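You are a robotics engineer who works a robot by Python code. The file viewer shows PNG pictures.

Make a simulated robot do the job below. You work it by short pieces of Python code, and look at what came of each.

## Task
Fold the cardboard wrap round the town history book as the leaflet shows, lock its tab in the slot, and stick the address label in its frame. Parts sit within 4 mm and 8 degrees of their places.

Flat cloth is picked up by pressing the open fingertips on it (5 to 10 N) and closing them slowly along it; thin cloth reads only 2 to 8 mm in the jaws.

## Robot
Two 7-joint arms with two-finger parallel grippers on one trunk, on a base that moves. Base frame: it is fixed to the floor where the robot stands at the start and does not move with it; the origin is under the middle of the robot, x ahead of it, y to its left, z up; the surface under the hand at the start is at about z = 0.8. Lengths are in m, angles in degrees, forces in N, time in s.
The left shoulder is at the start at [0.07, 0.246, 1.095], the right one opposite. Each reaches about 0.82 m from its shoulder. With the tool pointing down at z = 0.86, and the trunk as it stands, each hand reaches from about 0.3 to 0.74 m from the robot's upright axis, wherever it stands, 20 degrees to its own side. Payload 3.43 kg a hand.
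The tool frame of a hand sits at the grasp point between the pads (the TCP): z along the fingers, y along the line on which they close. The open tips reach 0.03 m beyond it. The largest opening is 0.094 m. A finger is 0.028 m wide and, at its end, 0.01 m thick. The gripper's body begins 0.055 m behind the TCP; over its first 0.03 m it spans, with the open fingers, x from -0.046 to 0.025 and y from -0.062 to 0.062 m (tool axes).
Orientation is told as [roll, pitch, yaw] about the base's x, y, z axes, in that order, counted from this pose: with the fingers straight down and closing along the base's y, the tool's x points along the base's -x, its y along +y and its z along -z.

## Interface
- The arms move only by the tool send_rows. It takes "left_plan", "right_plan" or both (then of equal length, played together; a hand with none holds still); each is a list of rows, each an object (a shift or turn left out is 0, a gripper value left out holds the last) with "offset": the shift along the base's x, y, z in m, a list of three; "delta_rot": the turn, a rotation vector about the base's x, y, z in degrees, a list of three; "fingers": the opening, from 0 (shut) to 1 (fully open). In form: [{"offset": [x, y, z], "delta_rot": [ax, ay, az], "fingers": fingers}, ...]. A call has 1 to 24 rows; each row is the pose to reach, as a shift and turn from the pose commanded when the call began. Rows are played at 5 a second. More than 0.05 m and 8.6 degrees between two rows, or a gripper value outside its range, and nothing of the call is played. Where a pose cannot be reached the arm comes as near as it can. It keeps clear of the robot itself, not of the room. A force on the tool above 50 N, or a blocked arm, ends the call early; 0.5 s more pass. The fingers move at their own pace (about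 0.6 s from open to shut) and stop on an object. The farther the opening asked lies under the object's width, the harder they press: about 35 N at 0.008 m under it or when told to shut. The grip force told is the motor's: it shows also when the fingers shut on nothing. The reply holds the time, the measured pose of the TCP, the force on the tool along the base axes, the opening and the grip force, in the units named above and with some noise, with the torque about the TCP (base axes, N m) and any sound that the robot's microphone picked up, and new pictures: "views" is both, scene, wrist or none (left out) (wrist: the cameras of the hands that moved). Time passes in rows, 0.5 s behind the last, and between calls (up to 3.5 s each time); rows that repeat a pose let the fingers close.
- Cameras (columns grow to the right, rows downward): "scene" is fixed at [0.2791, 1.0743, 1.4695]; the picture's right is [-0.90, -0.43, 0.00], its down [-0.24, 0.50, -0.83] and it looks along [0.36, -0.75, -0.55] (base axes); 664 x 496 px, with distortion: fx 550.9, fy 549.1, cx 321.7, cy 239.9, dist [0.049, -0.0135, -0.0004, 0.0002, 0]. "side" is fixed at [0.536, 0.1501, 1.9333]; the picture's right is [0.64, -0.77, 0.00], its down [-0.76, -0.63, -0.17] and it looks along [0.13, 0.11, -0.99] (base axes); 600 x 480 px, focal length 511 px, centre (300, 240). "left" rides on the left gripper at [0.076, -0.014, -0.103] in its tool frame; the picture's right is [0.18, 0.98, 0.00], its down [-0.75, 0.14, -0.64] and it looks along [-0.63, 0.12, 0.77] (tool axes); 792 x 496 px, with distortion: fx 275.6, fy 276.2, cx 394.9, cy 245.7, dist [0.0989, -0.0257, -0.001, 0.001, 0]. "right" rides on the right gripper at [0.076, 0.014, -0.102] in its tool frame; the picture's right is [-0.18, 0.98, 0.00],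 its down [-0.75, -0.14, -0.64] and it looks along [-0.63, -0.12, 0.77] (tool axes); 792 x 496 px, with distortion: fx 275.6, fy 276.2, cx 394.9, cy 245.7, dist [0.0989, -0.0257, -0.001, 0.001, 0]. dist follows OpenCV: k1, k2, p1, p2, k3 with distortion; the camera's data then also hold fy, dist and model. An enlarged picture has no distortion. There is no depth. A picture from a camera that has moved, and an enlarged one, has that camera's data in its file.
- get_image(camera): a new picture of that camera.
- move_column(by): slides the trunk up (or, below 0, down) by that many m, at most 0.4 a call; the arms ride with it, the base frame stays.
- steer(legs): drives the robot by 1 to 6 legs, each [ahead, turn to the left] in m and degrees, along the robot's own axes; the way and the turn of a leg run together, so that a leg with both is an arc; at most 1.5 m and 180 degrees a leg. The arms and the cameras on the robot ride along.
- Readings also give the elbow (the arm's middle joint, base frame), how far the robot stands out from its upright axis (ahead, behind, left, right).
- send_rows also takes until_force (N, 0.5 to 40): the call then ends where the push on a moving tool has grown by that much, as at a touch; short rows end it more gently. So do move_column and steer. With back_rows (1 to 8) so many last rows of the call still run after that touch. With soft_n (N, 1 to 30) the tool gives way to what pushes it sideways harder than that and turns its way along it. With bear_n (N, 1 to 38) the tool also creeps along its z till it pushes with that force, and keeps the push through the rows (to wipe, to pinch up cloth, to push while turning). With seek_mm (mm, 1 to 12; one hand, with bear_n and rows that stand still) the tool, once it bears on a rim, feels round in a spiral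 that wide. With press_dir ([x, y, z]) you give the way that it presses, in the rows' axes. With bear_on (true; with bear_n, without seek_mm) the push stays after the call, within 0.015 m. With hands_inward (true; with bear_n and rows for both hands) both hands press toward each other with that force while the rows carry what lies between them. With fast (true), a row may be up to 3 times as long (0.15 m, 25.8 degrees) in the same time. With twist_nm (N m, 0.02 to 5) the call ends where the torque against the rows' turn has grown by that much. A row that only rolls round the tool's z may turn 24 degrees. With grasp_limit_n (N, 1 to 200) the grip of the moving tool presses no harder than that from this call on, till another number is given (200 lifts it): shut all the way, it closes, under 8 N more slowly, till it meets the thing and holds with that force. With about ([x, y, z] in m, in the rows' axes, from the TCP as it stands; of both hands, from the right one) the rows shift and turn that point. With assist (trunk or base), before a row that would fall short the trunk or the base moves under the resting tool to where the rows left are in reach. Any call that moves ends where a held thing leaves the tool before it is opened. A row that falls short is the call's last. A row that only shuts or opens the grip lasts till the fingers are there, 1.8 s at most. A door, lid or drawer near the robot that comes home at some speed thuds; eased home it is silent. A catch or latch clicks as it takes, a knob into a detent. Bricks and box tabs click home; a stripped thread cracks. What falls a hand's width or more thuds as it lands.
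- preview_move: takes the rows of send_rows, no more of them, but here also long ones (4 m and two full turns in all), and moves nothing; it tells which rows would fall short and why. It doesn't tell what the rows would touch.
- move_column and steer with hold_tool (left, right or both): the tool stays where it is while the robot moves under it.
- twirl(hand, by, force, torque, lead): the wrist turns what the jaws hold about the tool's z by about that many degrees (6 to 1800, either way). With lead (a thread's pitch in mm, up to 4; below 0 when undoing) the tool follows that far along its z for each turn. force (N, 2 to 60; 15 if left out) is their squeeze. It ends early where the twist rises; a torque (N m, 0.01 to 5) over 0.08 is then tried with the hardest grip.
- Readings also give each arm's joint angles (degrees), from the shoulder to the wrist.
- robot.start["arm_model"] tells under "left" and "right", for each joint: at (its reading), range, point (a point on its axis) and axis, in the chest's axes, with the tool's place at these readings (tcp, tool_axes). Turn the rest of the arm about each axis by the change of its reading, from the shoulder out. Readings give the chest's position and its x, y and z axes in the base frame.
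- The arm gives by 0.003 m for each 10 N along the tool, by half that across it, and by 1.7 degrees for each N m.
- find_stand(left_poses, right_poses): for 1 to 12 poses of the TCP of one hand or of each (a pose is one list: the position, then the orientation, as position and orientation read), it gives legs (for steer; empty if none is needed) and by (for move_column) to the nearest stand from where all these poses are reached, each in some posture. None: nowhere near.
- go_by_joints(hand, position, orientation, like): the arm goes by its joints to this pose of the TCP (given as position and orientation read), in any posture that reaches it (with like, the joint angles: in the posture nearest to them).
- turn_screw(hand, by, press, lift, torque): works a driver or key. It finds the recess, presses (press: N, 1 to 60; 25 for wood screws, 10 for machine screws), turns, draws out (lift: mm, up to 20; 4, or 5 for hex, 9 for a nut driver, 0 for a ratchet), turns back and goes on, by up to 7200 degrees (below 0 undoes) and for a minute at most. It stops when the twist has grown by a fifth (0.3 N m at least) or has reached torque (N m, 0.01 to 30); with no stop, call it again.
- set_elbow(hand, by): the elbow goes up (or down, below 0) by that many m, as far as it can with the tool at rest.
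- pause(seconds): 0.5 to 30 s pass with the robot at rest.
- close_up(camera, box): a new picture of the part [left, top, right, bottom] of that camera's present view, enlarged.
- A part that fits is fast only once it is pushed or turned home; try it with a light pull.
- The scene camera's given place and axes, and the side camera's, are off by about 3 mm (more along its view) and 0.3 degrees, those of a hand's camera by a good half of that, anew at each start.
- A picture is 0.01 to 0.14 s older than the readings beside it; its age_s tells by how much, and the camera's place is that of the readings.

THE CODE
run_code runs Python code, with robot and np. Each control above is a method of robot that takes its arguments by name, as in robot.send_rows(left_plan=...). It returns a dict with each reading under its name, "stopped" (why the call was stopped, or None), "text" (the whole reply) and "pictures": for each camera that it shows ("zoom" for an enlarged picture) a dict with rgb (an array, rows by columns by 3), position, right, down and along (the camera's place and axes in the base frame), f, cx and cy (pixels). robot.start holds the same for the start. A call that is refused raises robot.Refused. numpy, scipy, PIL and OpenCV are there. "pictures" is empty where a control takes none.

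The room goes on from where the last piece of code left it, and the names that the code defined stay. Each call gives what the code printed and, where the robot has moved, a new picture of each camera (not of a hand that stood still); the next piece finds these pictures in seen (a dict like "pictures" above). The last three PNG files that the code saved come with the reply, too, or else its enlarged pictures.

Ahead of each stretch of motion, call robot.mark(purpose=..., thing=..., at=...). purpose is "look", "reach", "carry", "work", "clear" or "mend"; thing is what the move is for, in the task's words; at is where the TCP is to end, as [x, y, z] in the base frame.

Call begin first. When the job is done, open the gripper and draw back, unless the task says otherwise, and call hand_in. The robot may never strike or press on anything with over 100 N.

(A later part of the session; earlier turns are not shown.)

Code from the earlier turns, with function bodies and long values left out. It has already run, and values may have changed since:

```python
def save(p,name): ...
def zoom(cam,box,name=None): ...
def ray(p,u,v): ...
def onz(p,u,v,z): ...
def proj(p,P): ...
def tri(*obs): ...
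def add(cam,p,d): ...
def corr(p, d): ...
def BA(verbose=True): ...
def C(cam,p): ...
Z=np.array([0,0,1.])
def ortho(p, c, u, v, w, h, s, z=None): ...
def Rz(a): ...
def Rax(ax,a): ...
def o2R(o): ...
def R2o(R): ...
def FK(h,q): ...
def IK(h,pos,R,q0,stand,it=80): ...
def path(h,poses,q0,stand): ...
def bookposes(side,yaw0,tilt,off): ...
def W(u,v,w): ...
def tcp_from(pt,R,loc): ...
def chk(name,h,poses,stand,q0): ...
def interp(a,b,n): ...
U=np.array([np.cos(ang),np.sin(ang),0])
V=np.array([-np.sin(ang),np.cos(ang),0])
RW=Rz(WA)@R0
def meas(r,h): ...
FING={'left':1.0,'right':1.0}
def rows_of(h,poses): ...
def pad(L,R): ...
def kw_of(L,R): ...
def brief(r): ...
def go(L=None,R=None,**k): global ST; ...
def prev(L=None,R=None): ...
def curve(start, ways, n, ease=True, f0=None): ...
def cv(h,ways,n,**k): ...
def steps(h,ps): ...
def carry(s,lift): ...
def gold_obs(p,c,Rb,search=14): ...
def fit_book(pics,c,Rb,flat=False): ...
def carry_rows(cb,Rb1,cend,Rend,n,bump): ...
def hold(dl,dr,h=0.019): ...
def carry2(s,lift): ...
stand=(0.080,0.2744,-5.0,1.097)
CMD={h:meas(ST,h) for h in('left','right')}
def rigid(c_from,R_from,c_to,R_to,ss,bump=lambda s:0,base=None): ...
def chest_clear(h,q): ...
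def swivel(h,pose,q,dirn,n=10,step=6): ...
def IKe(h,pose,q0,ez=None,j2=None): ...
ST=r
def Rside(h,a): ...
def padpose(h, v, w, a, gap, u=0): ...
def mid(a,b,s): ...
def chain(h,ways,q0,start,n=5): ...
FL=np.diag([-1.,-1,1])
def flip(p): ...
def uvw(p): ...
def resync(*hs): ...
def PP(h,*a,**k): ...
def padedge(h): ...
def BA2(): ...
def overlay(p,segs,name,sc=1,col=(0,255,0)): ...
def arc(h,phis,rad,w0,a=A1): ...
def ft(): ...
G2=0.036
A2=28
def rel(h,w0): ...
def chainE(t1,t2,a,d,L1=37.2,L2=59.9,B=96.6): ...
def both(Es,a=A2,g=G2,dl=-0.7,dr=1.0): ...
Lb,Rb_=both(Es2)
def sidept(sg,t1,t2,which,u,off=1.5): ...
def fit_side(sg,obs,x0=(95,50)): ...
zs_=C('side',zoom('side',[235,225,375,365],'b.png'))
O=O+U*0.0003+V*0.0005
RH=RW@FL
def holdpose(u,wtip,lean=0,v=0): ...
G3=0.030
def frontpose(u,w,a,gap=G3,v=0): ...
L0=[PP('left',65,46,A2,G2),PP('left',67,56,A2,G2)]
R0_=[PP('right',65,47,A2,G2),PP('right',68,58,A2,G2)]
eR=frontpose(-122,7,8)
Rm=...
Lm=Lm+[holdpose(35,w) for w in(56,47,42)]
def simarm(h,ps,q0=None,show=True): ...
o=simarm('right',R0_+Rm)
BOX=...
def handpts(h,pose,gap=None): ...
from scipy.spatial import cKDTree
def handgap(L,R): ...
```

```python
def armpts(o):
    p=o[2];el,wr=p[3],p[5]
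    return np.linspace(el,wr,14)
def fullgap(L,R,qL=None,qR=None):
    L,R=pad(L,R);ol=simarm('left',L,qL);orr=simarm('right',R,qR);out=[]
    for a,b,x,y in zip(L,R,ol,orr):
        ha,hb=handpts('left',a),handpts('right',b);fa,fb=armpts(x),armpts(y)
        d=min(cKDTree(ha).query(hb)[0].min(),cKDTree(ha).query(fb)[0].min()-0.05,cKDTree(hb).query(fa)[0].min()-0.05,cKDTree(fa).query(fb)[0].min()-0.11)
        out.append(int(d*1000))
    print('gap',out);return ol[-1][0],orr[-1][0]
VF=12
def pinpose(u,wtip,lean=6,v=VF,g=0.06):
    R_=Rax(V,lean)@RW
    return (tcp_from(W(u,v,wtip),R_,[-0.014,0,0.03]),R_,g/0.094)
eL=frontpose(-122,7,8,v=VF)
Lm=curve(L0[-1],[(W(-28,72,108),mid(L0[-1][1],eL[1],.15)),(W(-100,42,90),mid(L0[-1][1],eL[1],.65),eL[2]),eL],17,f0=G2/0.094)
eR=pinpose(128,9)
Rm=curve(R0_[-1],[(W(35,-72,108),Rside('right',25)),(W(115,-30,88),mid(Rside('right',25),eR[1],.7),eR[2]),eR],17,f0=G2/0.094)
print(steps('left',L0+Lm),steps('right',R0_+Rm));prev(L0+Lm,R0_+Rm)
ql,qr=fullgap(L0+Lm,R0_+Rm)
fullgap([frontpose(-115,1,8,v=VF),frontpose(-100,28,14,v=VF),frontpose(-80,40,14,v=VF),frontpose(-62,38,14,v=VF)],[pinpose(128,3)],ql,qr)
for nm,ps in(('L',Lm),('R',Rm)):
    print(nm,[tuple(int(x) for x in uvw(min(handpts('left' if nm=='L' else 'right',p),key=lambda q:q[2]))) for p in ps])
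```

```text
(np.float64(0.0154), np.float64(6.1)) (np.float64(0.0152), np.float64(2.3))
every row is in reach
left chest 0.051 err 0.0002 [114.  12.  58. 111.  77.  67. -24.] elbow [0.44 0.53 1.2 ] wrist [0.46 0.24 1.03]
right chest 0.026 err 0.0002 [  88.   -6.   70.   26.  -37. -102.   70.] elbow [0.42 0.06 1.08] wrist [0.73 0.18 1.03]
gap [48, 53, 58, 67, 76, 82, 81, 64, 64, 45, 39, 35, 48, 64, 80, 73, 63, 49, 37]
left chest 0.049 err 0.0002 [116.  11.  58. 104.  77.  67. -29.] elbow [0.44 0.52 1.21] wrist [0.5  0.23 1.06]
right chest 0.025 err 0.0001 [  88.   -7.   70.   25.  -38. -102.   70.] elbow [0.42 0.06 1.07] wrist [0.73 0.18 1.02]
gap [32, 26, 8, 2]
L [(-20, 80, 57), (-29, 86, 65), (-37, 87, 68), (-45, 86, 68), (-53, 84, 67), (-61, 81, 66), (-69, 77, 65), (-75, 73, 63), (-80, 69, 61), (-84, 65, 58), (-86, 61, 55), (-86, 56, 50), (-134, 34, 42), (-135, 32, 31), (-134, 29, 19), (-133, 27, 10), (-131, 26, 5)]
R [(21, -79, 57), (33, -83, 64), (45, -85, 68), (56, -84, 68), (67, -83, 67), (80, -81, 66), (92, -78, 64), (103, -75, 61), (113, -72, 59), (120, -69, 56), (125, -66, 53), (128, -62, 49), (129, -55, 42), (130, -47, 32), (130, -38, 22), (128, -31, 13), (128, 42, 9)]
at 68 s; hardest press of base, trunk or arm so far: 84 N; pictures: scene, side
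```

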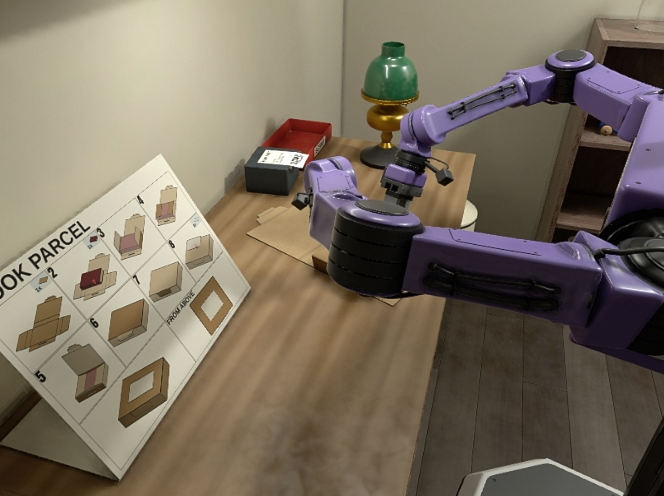

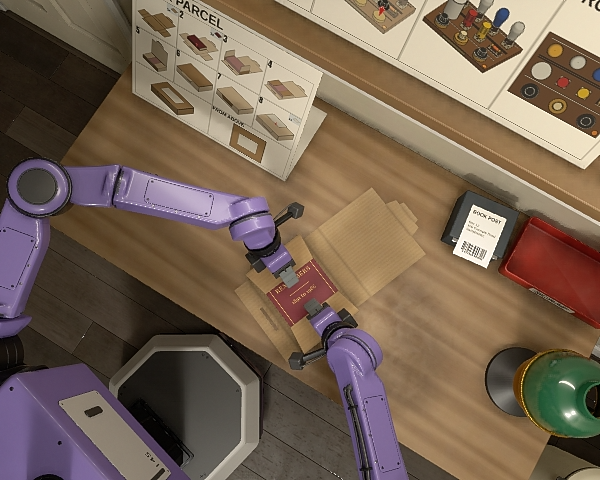

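```python
WS=dict(l1=79,l2=81,r1=79,r2=77,f=0,b=0,lid=0,tab=0,ton=0)
def backchain(b,lid,tab,ton):
    pts=[np.array([76.4,1.5])];a=0
    for ang_,Ln in((b,40.2),(lid,156.3),(tab,26.2),(ton,11.3)):
        a+=np.radians(ang_);pts.append(pts[-1]+Ln*np.array([np.cos(a),np.sin(a)]))
    return np.array(pts)
def wrapparts(**k):
    s=dict(WS,**k);out={}
    def quad(a,b,ha,hb,axis,sg=1):
        n=max(2,int(np.linalg.norm(b-a)/3));P_=[]
        for t in np.linspace(0,1,n):
            q=a+(b-a)*t;hw=ha+(hb-ha)*t
            for x in np.linspace(-hw,hw,int(hw/1.5)+1): P_.append((q[0],x,q[1]) if axis=='U' else (x,sg*q[0],q[1]))
        return O+np.array(P_)@np.array([U,V,Z])/1000
    for sg,n in((1,'l'),(-1,'r')):
        t1,ph=np.radians([s[n+'1'],s[n+'1']+s[n+'2']]);B=np.array([96.6,1.5]);M=B+37.2*np.array([np.cos(t1),np.sin(t1)]);T=M+59.9*np.array([np.cos(ph),np.sin(ph)])
        out[n+'wall']=quad(B,M,73.5,73.5,'V',sg);out[n+'flap']=quad(M,T,73.5,63.5,'V',sg)
    f=np.radians(s['f']);B=np.array([-76.4,1.5]);out['front']=quad(B,B+38.5*np.array([-np.cos(f),np.sin(f)]),96.6,96.6,'U')
    c=backchain(s['b'],s['lid'],s['tab'],s['ton'])
    for i,(n,ha,hb) in enumerate((('back',96.6,96.6),('lid',96.6,96.6),('tab',47.5,39),('ton',28,24.4))): out[n]=quad(c[i],c[i+1],ha,hb,'U')
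    out['book']=np.r_[quad(np.array([-63.,32.6]),np.array([63.,32.6]),88.5,88.5,'U'),quad(np.array([-62.,4]),np.array([-62.,32.6]),88.5,88.5,'U')]
    return out
def wrapgap(h,ps,skip=(),**k):
    parts={n:cKDTree(v) for n,v in wrapparts(**k).items() if n not in skip};out=[]
    for p in ps:
        hp=handpts(h,p);d={n:t.query(hp)[0].min() for n,t in parts.items()};n=min(d,key=d.get);out.append('%s%d'%(n[:2],d[n]*1000-1.5))
    print(h,' '.join(out))
def pinpose(u,wtip,yaw=45,v=VF,g=0.036):
    R_=Rz(yaw)@RW
    return (tcp_from(W(u,v,wtip),R_,[0,0,0.03]),R_,g/0.094)
Lm=curve(L0[-1],[(W(-30,72,112),mid(L0[-1][1],eL[1],.15)),(W(-108,42,90),mid(L0[-1][1],eL[1],.65),eL[2]),eL],17,f0=G2/0.094)
eR=pinpose(124,7)
Rm=curve(R0_[-1],[(W(35,-70,112),mid(R0_[-1][1],eR[1],.25)),(W(115,-25,88),mid(R0_[-1][1],eR[1],.75),eR[2]),eR],17,f0=G2/0.094)
print(steps('left',L0+Lm),steps('right',R0_+Rm));prev(L0+Lm,R0_+Rm)
ql,qr=fullgap(L0+Lm,R0_+Rm)
fullgap([frontpose(-115,1,8,v=VF),frontpose(-100,28,14,v=VF),frontpose(-80,40,18,v=VF),frontpose(-62,38,20,v=VF)],[pinpose(124,3)],ql,qr)
wrapgap('left',Lm);wrapgap('right',Rm)
```

```text
(np.float64(0.0172), np.float64(6.1)) (np.float64(0.018), np.float64(3.3))
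every row is in reach
left chest 0.051 err 0.0002 [114.  12.  58. 111.  77.  67. -24.] elbow [0.44 0.53 1.2 ] wrist [0.46 0.24 1.03]
right chest 0.035 err 0.0002 [ 88.  -0.  76.  37. -51. -96.  29.] elbow [0.42 0.03 1.08] wrist [0.71 0.18 1.03]
gap [48, 53, 58, 66, 73, 75, 79, 67, 57, 59, 61, 71, 67, 69, 78, 79, 70, 59, 51]
left chest 0.049 err 0.0002 [118.  11.  57. 109.  70.  64. -20.] elbow [0.44 0.52 1.22] wrist [0.47 0.24 1.05]
right chest 0.034 err 0.0 [ 88.  -1.  75.  37. -51. -95.  29.] elbow [0.42 0.03 1.08] wrist [0.71 0.18 1.02]
gap [46, 38, 26, 20]
left lf9 lf21 lf25 lf23 lf21 lf18 lf14 lf10 lf9 lf13 lf18 lf20 lf18 lf17 lf19 fr11 fr7
right rf6 rf14 rf20 rf22 rf21 rf20 rf17 rf14 rf17 rf27 rf34 bo35 bo32 bo29 li21 li10 li4
at 68 s; hardest press of base, trunk or arm so far: 84 N; pictures: scene, side
```

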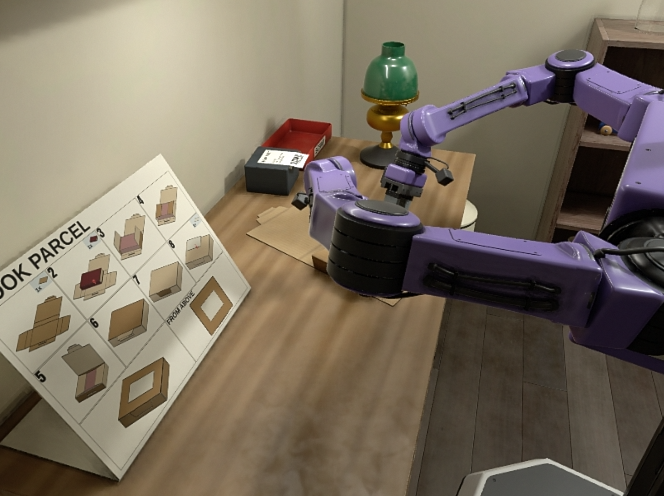

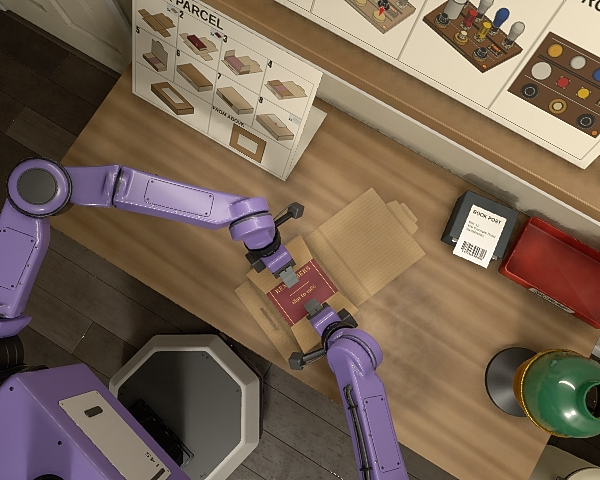

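```python
robot.mark(purpose='reach',thing='front wall of the cardboard wrap',at=eL[0].tolist())
r=go(L0+Lm,R0_+Rm)
def frontedge():
    pm,Rm_=meas(ST,'left');return uvw(pm+Rm_@np.array([0,ST['left_finger_gap']/2,0.03]))
def tip(h): 
    pm,Rm_=meas(ST,h);return uvw(pm+Rm_@np.array([0,0,0.03]))
print(frontedge(),tip('right'))
zs_=C('side',zoom('side',[215,195,400,395],'b.png'));zc_=C('scene',zoom('scene',[300,210,450,320],'a.png'))
```

```text
t 72.1 stopped None
left [0.4845 0.2329 0.8393] [-8.0, 0.3, 76.7] err mm [-0.9  0.3  0.5] deg 0.3 F [0.0, 0.2, 0.4] M [0.02, -0.02, 0.03] gap 0.0299 0.1 q [114.3, 12.2, 57.3, 111.4, 77.7, 65.8, -23.2]
right [0.7138 0.1782 0.8364] [0.0, -0.1, 32.0] err mm [-0.5  0.1 -0.6] deg 0.4 F [-0.1, 0.1, -0.8] M [0.01, 0.0, 0.0] gap 0.0359 0.1 q [88.9, -0.6, 73.4, 37.4, -49.0, -94.6, 28.3]
  > left joints allow a turn about the tool's z of: [150.0, -280.0]
  > right joints allow a turn about the tool's z of: [150.0, -200.0]
  > hardest press of base, trunk or arm so far: 84 N
  > stops so far: 1
[-122.9   11.9    7.5] [123.5  12.    6.4]
at 72 s; hardest press of base, trunk or arm so far: 84 N; pictures: scene, right, left, side, b.png, a.png
```

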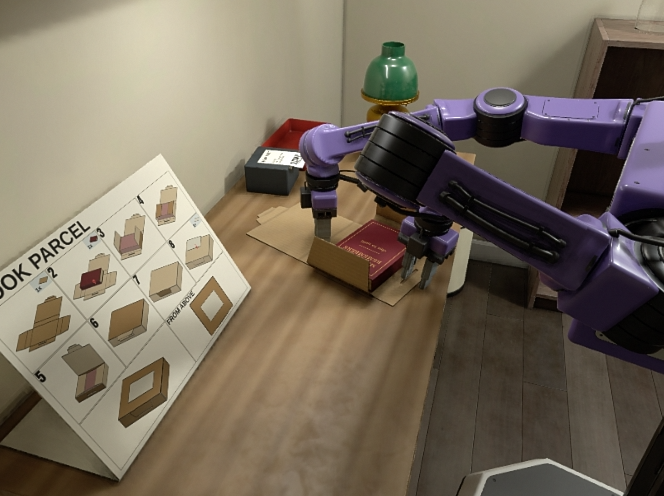

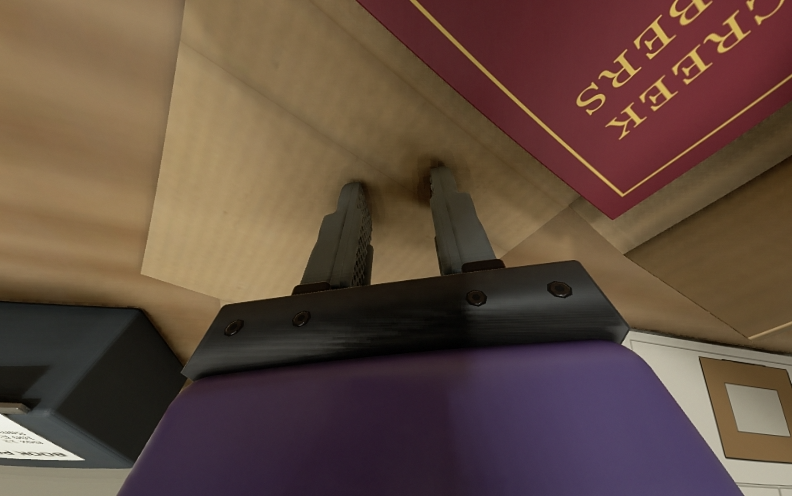

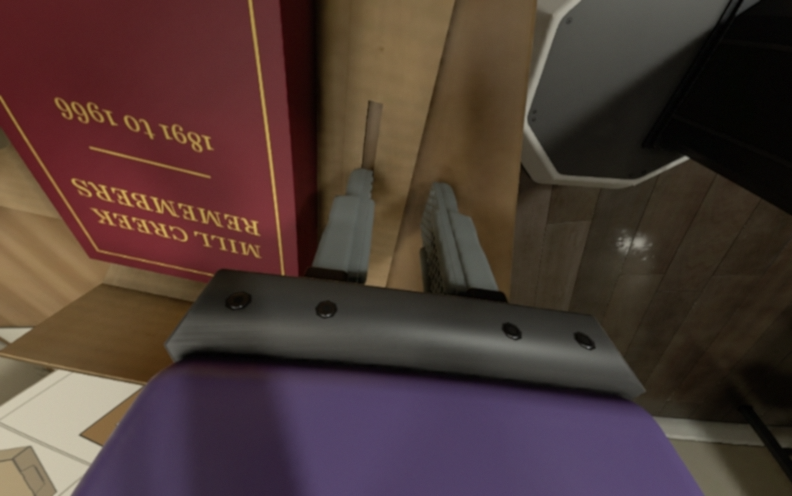

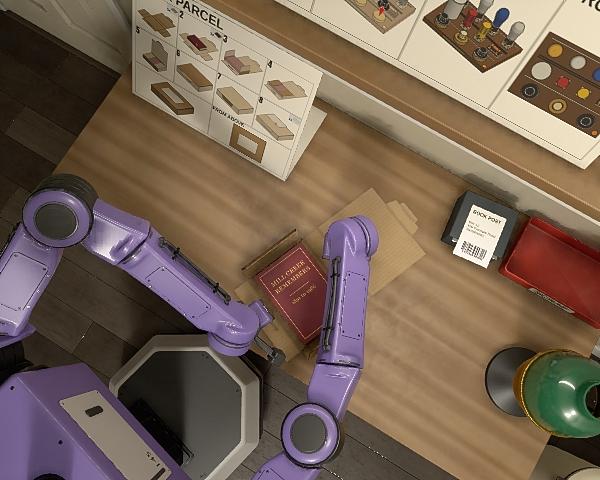

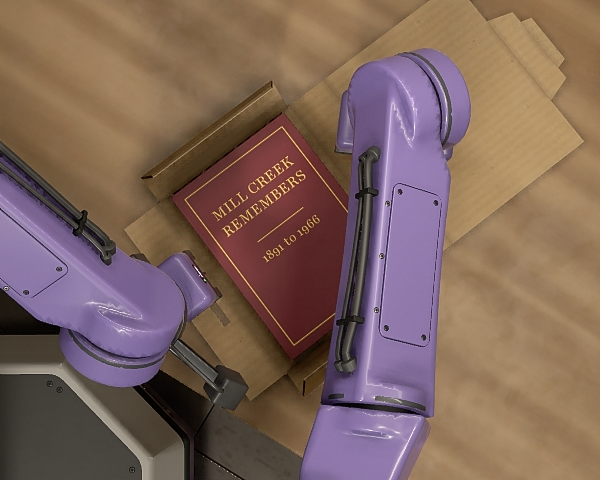

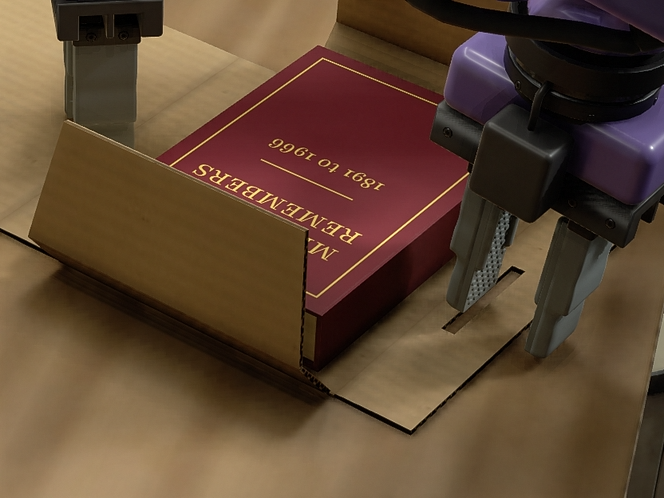

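```python
a=fit_side(1,[(zc_,'tip',63.5,(66,121)),(zc_,'mid',73.5,(28,237)),(zc_,'tip',-63.5,(306,231)),(zc_,'mid',-73.5,(300,368)),(zs_,'tip',63.5,(272,81)),(zs_,'tip',-63.5,(141,179))],(45,55))
z2=C('scene',zoom('scene',[360,170,460,260],'a.png'))
z3=C('side',zoom('side',[280,300,380,390],'b.png'))
for t in ((45,55),(50,50),(40,60)): print(t,proj(z2,[sidept(-1,*t,'tip',63.5,-1.5),sidept(-1,*t,'mid',73.5,-1.5)]).round(),proj(z3,[sidept(-1,*t,'tip',-63.5),sidept(-1,*t,'mid',-73.5)]).round())
```

```text
1 [50.9245 50.6318] [-1.6  0.8  2.7 -0.5 -2.1 -0.3 -0.   0.8 -3.   5.2  9.9 -4.5]
(45, 55) [[164. 138.]
 [149. 245.]] [[201. 300.]
 [195. 329.]]
(50, 50) [[161. 135.]
 [146. 243.]] [[198. 295.]
 [191. 324.]]
(40, 60) [[166. 141.]
 [152. 248.]] [[205. 305.]
 [198. 333.]]
at 72 s; hardest press of base, trunk or arm so far: 84 N; pictures: a.png, b.png
```

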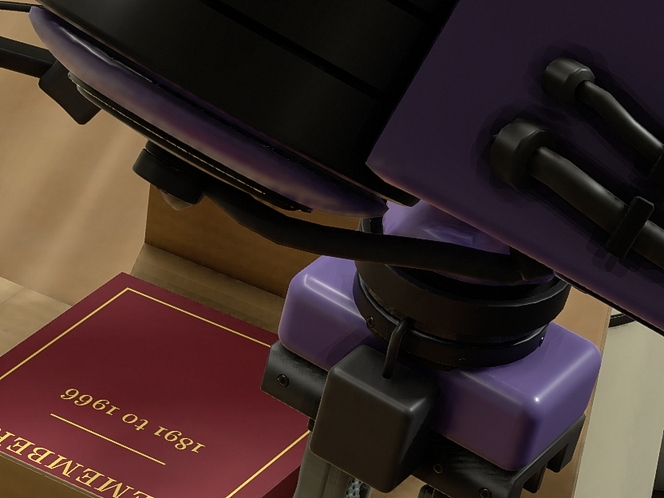

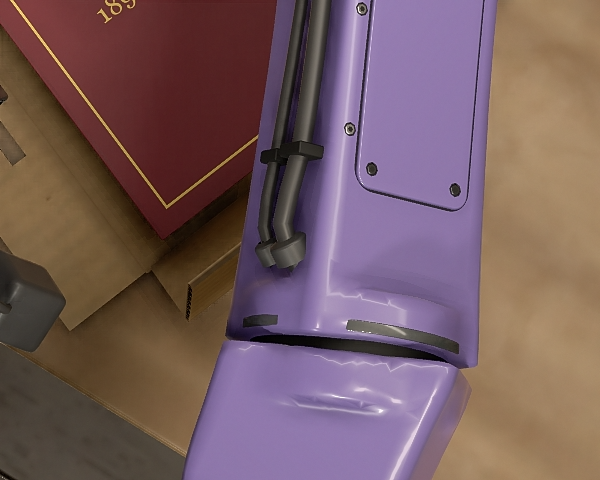

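```python
WS.update(l1=51,l2=51,r1=51,r2=50)
FP=lambda u,w,a=8,g=G3:frontpose(u,w,a,g,v=VF)
L=[FP(u,w) for u,w in((-121,4),(-120,1.5),(-119,0),(-117,-0.5),(-114.5,-0.5),(-112,-0.5),(-109.5,-0.5),(-107.5,-0.5),(-107,-0.5),(-107,-0.5),(-107,-0.5),(-107,-0.5))]
R=[pinpose(124,w) for w in(4,1,-2,-4,-4.5)]
robot.mark(purpose='work',thing='front wall of the cardboard wrap',at=L[-1][0].tolist())
r=go(L,R);print(frontedge(),tip('right'))
def Fw(h): return np.round(np.array(ST[h+'_ft_force'])@np.array([U,V,Z]).T,1)
print(Fw('left'),Fw('right'))
zoom('scene',[380,245,460,310],'a.png')
```

```text
t 74.5 stopped None
left [0.4946 0.2294 0.8328] [-7.7, -0.1, 76.3] err mm [-5.4  0.3  1.5] deg 0.4 F [-6.7, 3.7, 4.8] M [0.04, 0.3, -0.09] gap 0.0309 3.0 q [112.8, 11.1, 56.8, 107.8, 78.7, 66.0, -26.4]
right [0.7146 0.1781 0.8328] [-0.1, -0.4, 32.0] err mm [ 0.3 -0.   7.3] deg 0.6 F [3.4, -1.2, 14.4] M [0.06, 0.05, 0.07] gap 0.0359 0.0 q [87.6, -0.8, 75.4, 36.3, -51.1, -94.8, 28.0]
  > left joints allow a turn about the tool's z of: [140.0, -290.0]
  > right joints allow a turn about the tool's z of: [150.0, -200.0]
  > hardest press of base, trunk or arm so far: 84 N
  > stops so far: 1
[-112.9   11.2    1. ] [124.5  12.2   2.8]
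[-7.4  2.   4.8] [ 3.6 -0.4 14.4]
at 75 s; hardest press of base, trunk or arm so far: 84 N; pictures: scene, left, side, a.png
```

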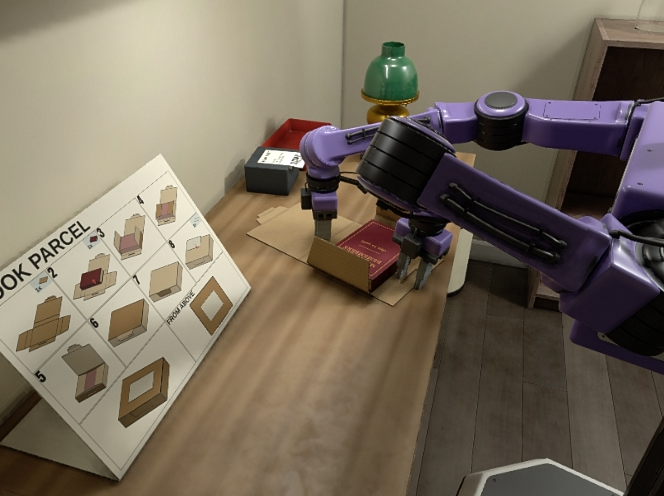

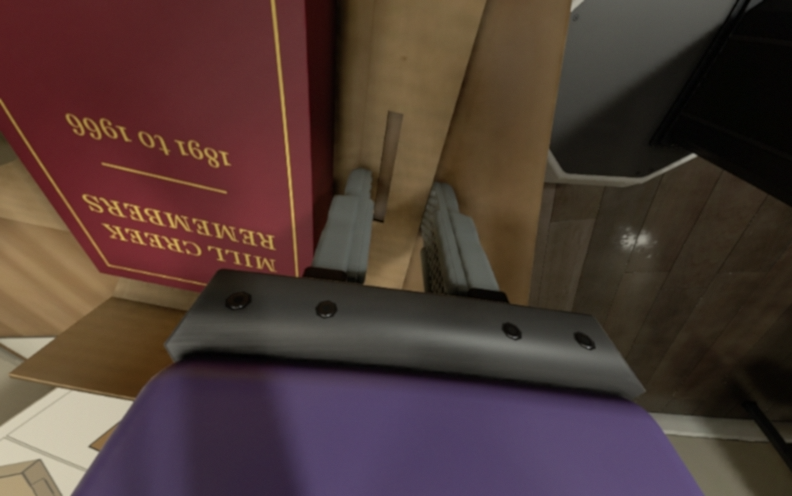

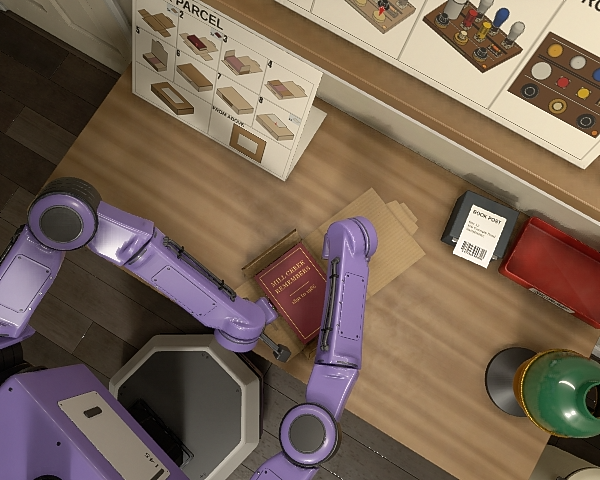

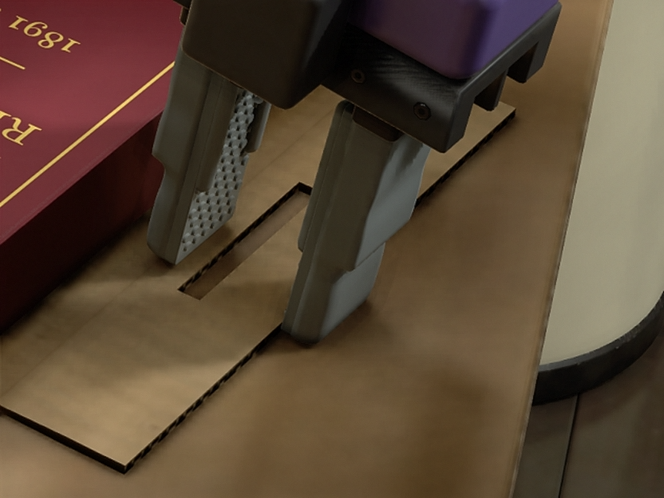

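```python
G3=0.020
def FP(u,w,a=8,g=G3): return frontpose(u,w,a,g,v=VF)
L=[FP(-105,-0.5,8,0.025),FP(-103,-0.3),FP(-100,0),FP(-98,0.3),FP(-97,1),FP(-96.5,3),FP(-96.3,5.5),FP(-96,8),FP(-96,8),FP(-96,8),FP(-96,8)]
R=[pinpose(124,w) for w in(-7,-9,-10.5)]
robot.mark(purpose='work',thing='front wall of the cardboard wrap',at=L[-1][0].tolist())
r=go(L,R);print(frontedge(),tip('right'));print(Fw('left'),Fw('right'))
zoom('scene',[380,245,460,310],'a.png')
```

```text
t 77.5 stopped None
left [0.5036 0.2282 0.8406] [-8.1, 0.3, 76.4] err mm [-2.2  0.5  1.5] deg 0.4 F [0.6, 0.1, -0.1] M [0.03, 0.02, 0.0] gap 0.02 0.2 q [113.0, 11.6, 57.3, 106.4, 79.5, 66.3, -28.3]
right [0.7151 0.1777 0.8326] [-0.2, -0.5, 31.7] err mm [ 0.8 -0.4 13.1] deg 0.5 F [4.4, -1.2, 27.6] M [0.08, 0.18, 0.0] gap 0.0358 0.1 q [87.6, -0.9, 75.3, 35.9, -51.1, -94.6, 27.8]
  > left joints allow a turn about the tool's z of: [140.0, -280.0]
  > right joints allow a turn about the tool's z of: [150.0, -200.0]
  > hardest press of base, trunk or arm so far: 84 N
  > stops so far: 1
[-98.2  11.8   9.5] [125.1  11.9   2.6]
[ 0.6  0.2 -0.1] [ 4.6 -0.1 27.6]
at 77 s; hardest press of base, trunk or arm so far: 84 N; pictures: scene, left, side, a.png
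```

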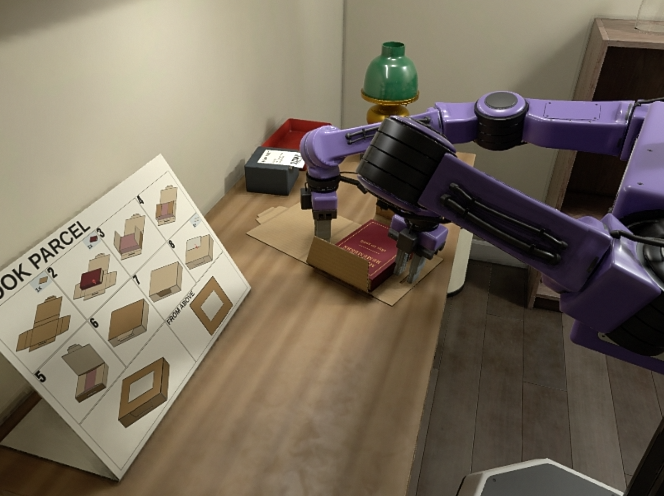

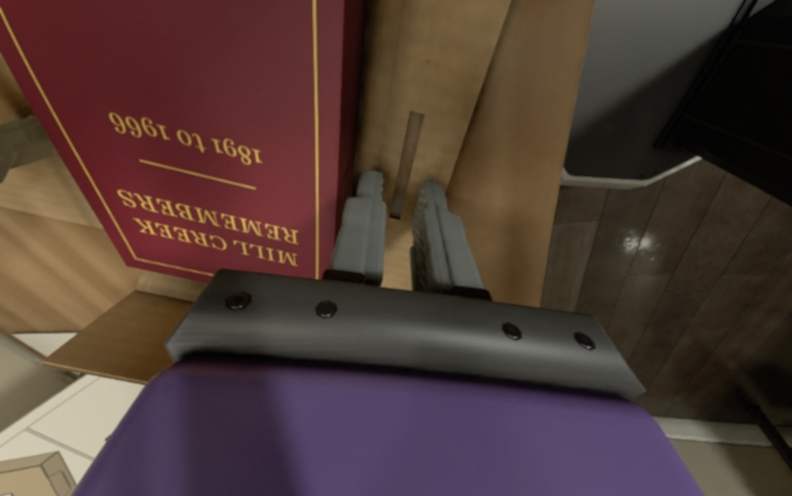

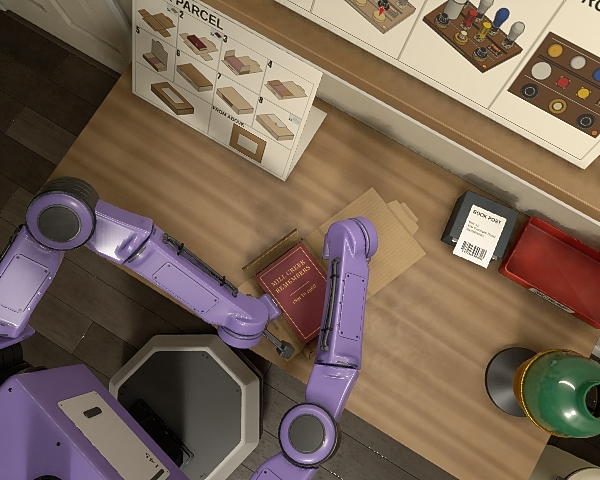

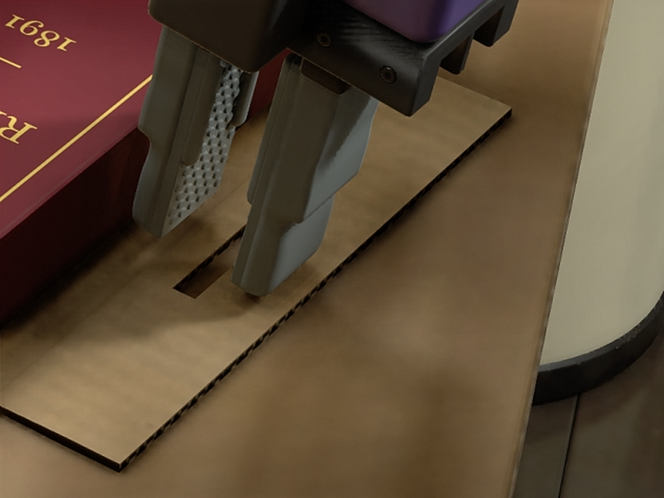

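```python
O=O+U*0.0018
def CP(u,w,a=0,v=VF):
    # shut fingers: leading (far) back edge at u,w
    R_=Rax(V,-a)@Rz(90)@RW
    return (tcp_from(W(u,v,w),R_,[0,-0.010,0.03]),R_,0.0)
a0=CP(-119,5)
L=[(CMD['left'][0]-U*0.012+Z*0.001,mid(CMD['left'][1],a0[1],.3),0.2),(CMD['left'][0]-U*0.028+Z*0.001,mid(CMD['left'][1],a0[1],.7),0.1),CP(-119,7),CP(-120,3),CP(-119,-1),CP(-117,-2),CP(-113,-2),CP(-109,-2),CP(-106,-2),CP(-104,-2),CP(-104,-2),CP(-104,-2),CP(-104,-2)]
print(steps('left',L))
robot.mark(purpose='mend',thing='front wall of the cardboard wrap',at=L[-1][0].tolist())
r=go(L)
def ledge():
    pm,Rm_=meas(ST,'left');return uvw(pm+Rm_@np.array([0,-0.010,0.03]))
print(ledge(),tip('right'));print(Fw('left'),Fw('right'))
zoom('scene',[385,255,445,305],'a.png')
```

```text
(np.float64(0.016), np.float64(3.2))
t 80.1 stopped None
left [0.4767 0.2332 0.8301] [0.5, -0.1, 76.4] err mm [-7.8  0.4  2.1] deg 0.6 F [-14.7, 6.4, 7.4] M [0.12, 0.37, 0.03] gap 0.0002 26.2 q [110.3, 11.7, 58.3, 105.3, 85.9, 70.3, -34.4]
right [0.7149 0.1777 0.8326] [-0.3, -0.8, 31.8] err mm [ 0.6 -0.4 13.1] deg 0.9 F [9.8, -1.0, 26.1] M [0.12, 0.03, 0.11] gap 0.0358 0.0 q [87.4, -1.0, 75.3, 35.6, -51.2, -94.3, 27.5]
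  > left joints allow a turn about the tool's z of: [130.0, -210.0]
  > hardest press of base, trunk or arm so far: 84 N
  > stops so far: 1
[-112.    10.6    0. ] [123.3  11.9   2.6]
[-15.8   2.8   7.4] [ 9.8  1.3 26.1]
at 80 s; hardest press of base, trunk or arm so far: 84 N; pictures: scene, left, side, a.png
```

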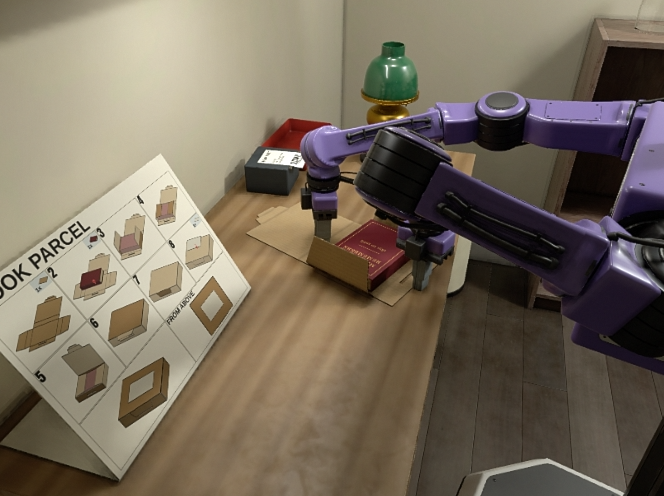

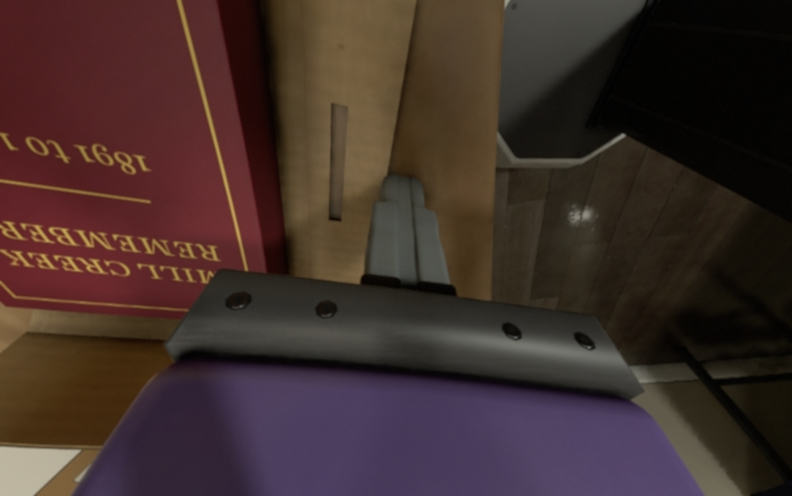

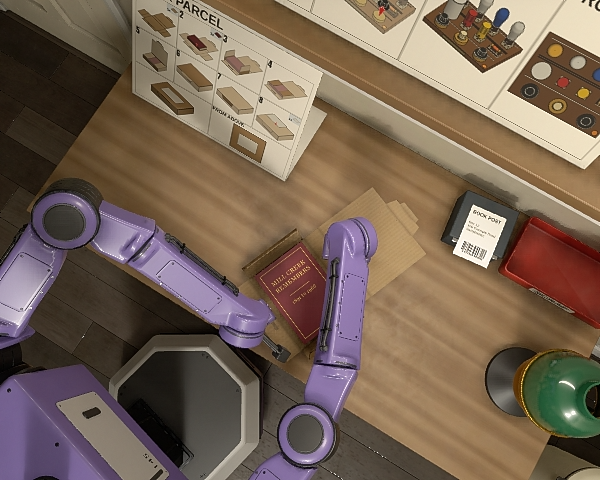

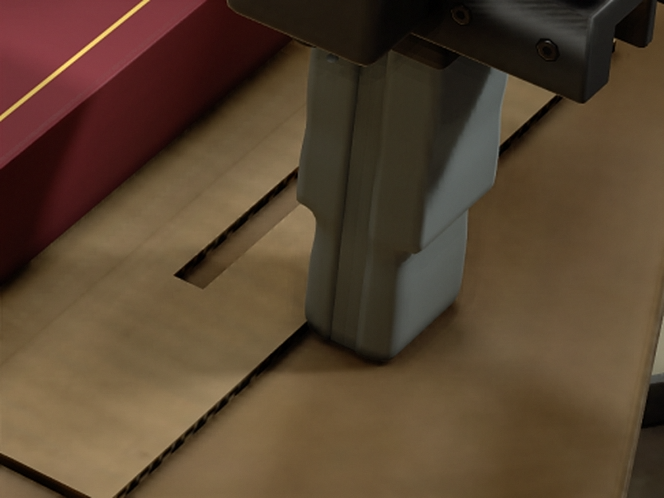

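```python
L=[CP(u,w) for u,w in((-103,-0.5),(-102.5,2),(-102.3,5),(-102,7.5),(-102,7.5),(-102,7.5),(-102,7.5))]
robot.mark(purpose='work',thing='front wall of the cardboard wrap',at=L[-1][0].tolist())
r=go(L);print(ledge(),tip('right'));print(Fw('left'),Fw('right'))
zoom('scene',[385,255,445,305],'a.png')
```

```text
t 81.6 stopped None
left [0.4769 0.2328 0.8377] [1.0, -0.1, 76.3] err mm [-9.6  0.5  0.2] deg 1.1 F [-15.9, 3.9, -1.2] M [0.12, 0.5, 0.04] gap 0.0002 25.7 q [110.8, 12.0, 58.9, 105.1, 86.7, 71.3, -35.7]
right [0.715  0.1777 0.8326] [-0.3, -0.8, 31.8] err mm [ 0.7 -0.4 13.1] deg 0.9 F [8.1, -0.6, 26.0] M [0.09, 0.08, 0.06] gap 0.0358 0.0 q [87.5, -1.0, 75.3, 35.6, -51.2, -94.3, 27.6]
  > left joints allow a turn about the tool's z of: [130.0, -210.0]
  > hardest press of base, trunk or arm so far: 84 N
  > stops so far: 1
[-111.9   10.3    7.5] [123.4  11.9   2.6]
[-16.4   0.1  -1.2] [ 8.   1.3 26. ]
at 82 s; hardest press of base, trunk or arm so far: 84 N; pictures: scene, left, side, a.png
```

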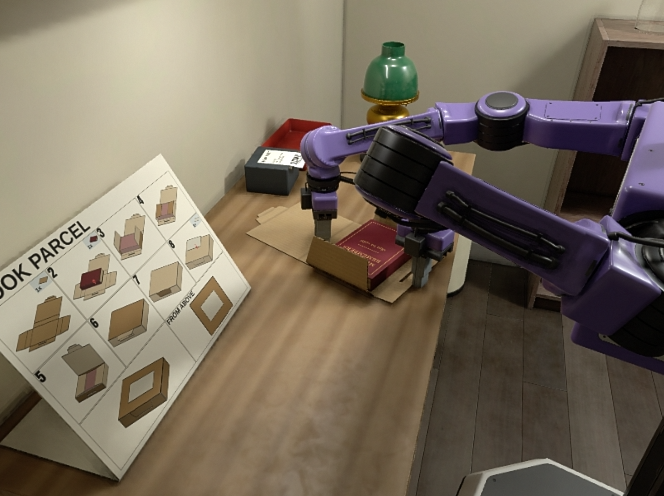

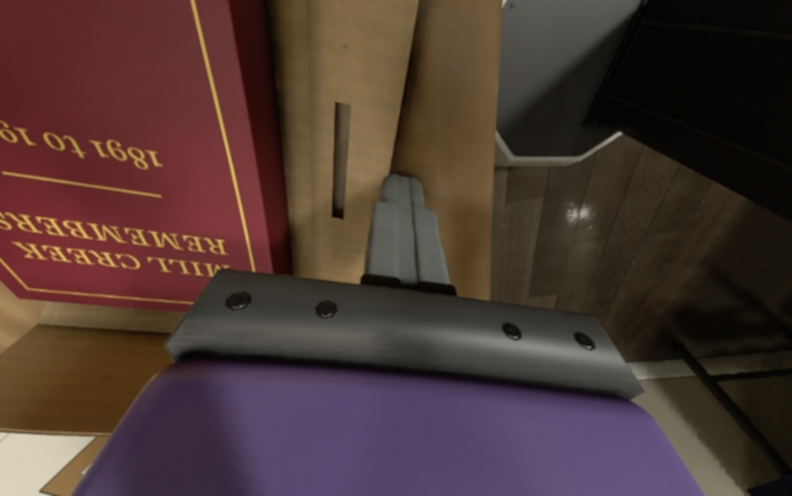

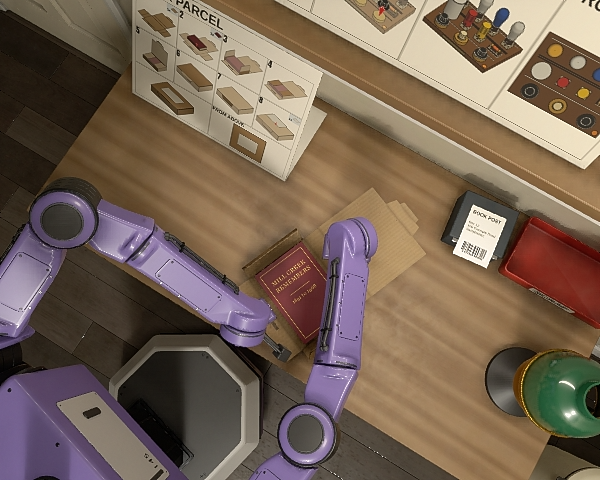

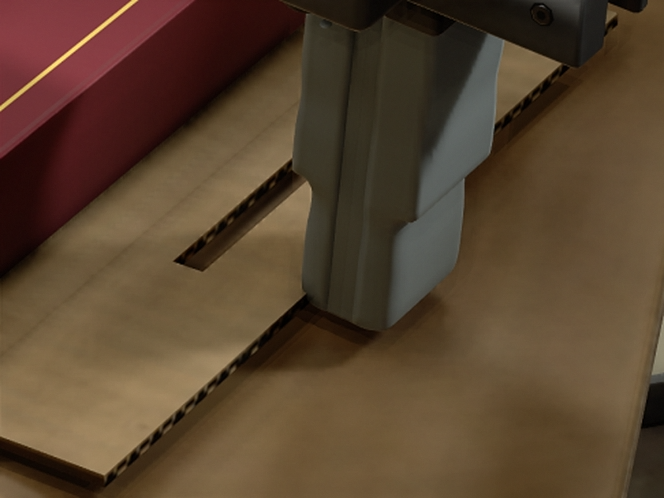

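```python
def fr(phi,N,Ft,a=0):
    f=np.radians(phi);FU=N*np.cos(f)+Ft*np.sin(f);Fz=N*np.sin(f)-Ft*np.cos(f)
    return CP(-74.4-38*np.cos(f)+2+FU/2.1,38*np.sin(f)-Fz/3.2-0.3,a)
L=[fr(*x) for x in((12.5,19.5,5),(16,21,6),(21,21,7.5),(27,21,8),(33,20,7),(40,19,6),(47,18,5.5),(54,17,5.5,2),(60,16,6,4),(60,16,6,4),(60,16,6,4),(60,16,6,4))]
robot.mark(purpose='work',thing='front wall of the cardboard wrap',at=L[-1][0].tolist())
r=go(L);e=ledge();print(e,tip('right'));print(Fw('left'),Fw('right'))
f=np.arctan2(e[2],-74.4-e[0]);F=Fw('left');print(np.degrees(f),'N',-F[0]*np.cos(f)+F[2]*np.sin(f),'Ft',-F[0]*np.sin(f)-F[2]*np.cos(f))
zoom('scene',[360,235,450,310],'a.png')
```

```text
t 84.1 stopped None
left [0.494  0.2301 0.8631] [-3.6, -0.1, 76.4] err mm [-6.9  1.2  4.7] deg 0.5 F [-11.6, 4.5, 9.6] M [0.11, 0.24, 0.08] gap 0.0002 26.3 q [114.2, 12.6, 59.8, 105.8, 85.1, 71.6, -34.5]
right [0.7155 0.1774 0.8326] [-0.2, -0.9, 31.6] err mm [ 1.2 -0.7 13.1] deg 0.9 F [10.5, -0.7, 26.0] M [0.13, 0.05, -0.03] gap 0.0356 0.2 q [87.5, -1.0, 75.3, 35.6, -51.3, -94.2, 27.6]
  > left joints allow a turn about the tool's z of: [130.0, -210.0]
  > hardest press of base, trunk or arm so far: 84 N
  > stops so far: 1
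[-92.3  11.6  33.8] [123.9  11.8   2.6]
[-12.3   1.7   9.6] [10.4  1.7 26. ]
62.09494104202231 N 14.240249874145741 Ft 6.376933708444227
at 84 s; hardest press of base, trunk or arm so far: 84 N; pictures: scene, left, side, a.png
```

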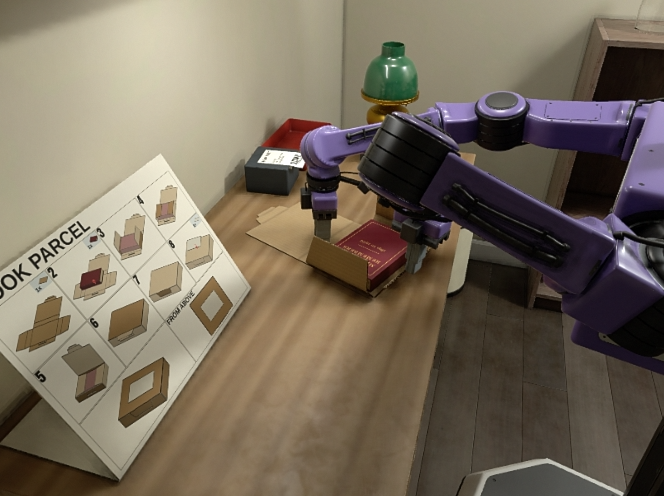

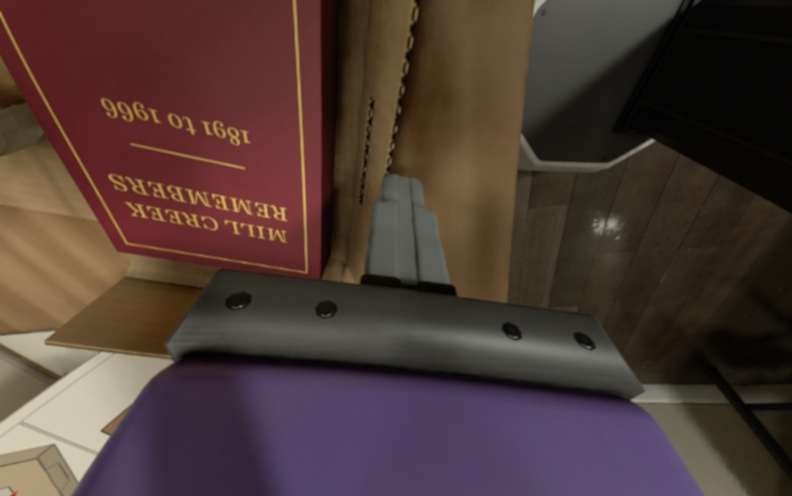

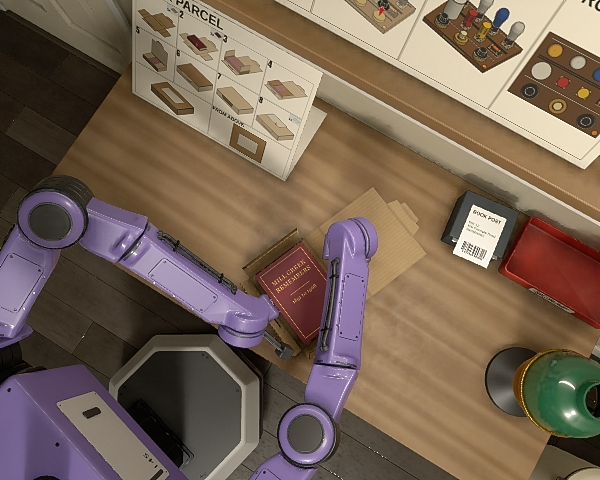

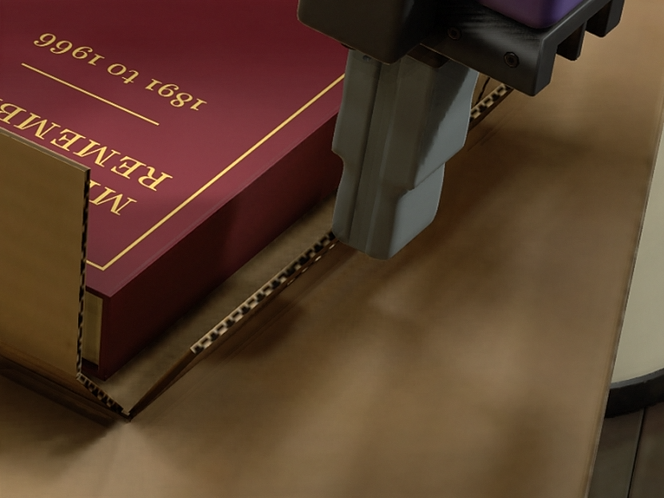

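```python
L=[fr(*x) for x in((66,17,6.8,8),(73,18,7.5,12),(80,18,8.2,15),(87,18,9,18),(94,17,9.6,20),(100,16,10,20),(101,16,10,20),(101,16,10,20),(101,16,10,20),(101,16,10,20))]
robot.mark(purpose='work',thing='front wall of the cardboard wrap',at=L[-1][0].tolist())
r=go(L);e=ledge();print(e,tip('right'));print(Fw('left'),Fw('right'))
def ftf():
    f=np.arctan2(e[2],-74.4-e[0]);F=Fw('left');print(np.degrees(f),'N',-F[0]*np.cos(f)+F[2]*np.sin(f),'Ft',-F[0]*np.sin(f)-F[2]*np.cos(f))
ftf()
ST=robot.pause(seconds=2);e=ledge();print(e,Fw('left'));ftf()
zoom('scene',[350,225,450,310],'a.png')
```

```text
t 86.2 stopped None
left [0.5121 0.2254 0.8602] [-20.1, 0.1, 76.5] err mm [-3.9  0.1  3.9] deg 0.2 F [-4.4, 0.4, 5.2] M [0.03, 0.05, -0.05] gap 0.0002 26.4 q [118.7, 10.7, 55.3, 112.9, 67.8, 62.3, -13.4]
right [0.7156 0.1774 0.8326] [-0.2, -0.7, 31.6] err mm [ 1.3 -0.7 13.1] deg 0.7 F [8.0, -0.6, 27.3] M [0.06, 0.08, -0.05] gap 0.0356 0.0 q [87.4, -1.1, 75.3, 35.6, -51.2, -94.3, 27.7]
  > left joints allow a turn about the tool's z of: [160.0, -290.0]
  > hardest press of base, trunk or arm so far: 84 N
  > stops so far: 1
[-65.8  11.1  35.5] [124.   11.8   2.6]
[-4.4 -0.6  5.2] [ 7.9  1.3 27.3]
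103.61775584045812 N 4.017867470089421 Ft 5.500612783390342
[-65.6  11.   35.5] [-3.9 -0.7  4.4]
103.92225997204993 N 3.332381427323347 Ft 4.844092693459778
at 88 s; hardest press of base, trunk or arm so far: 84 N; pictures: scene, left, side, a.png
```

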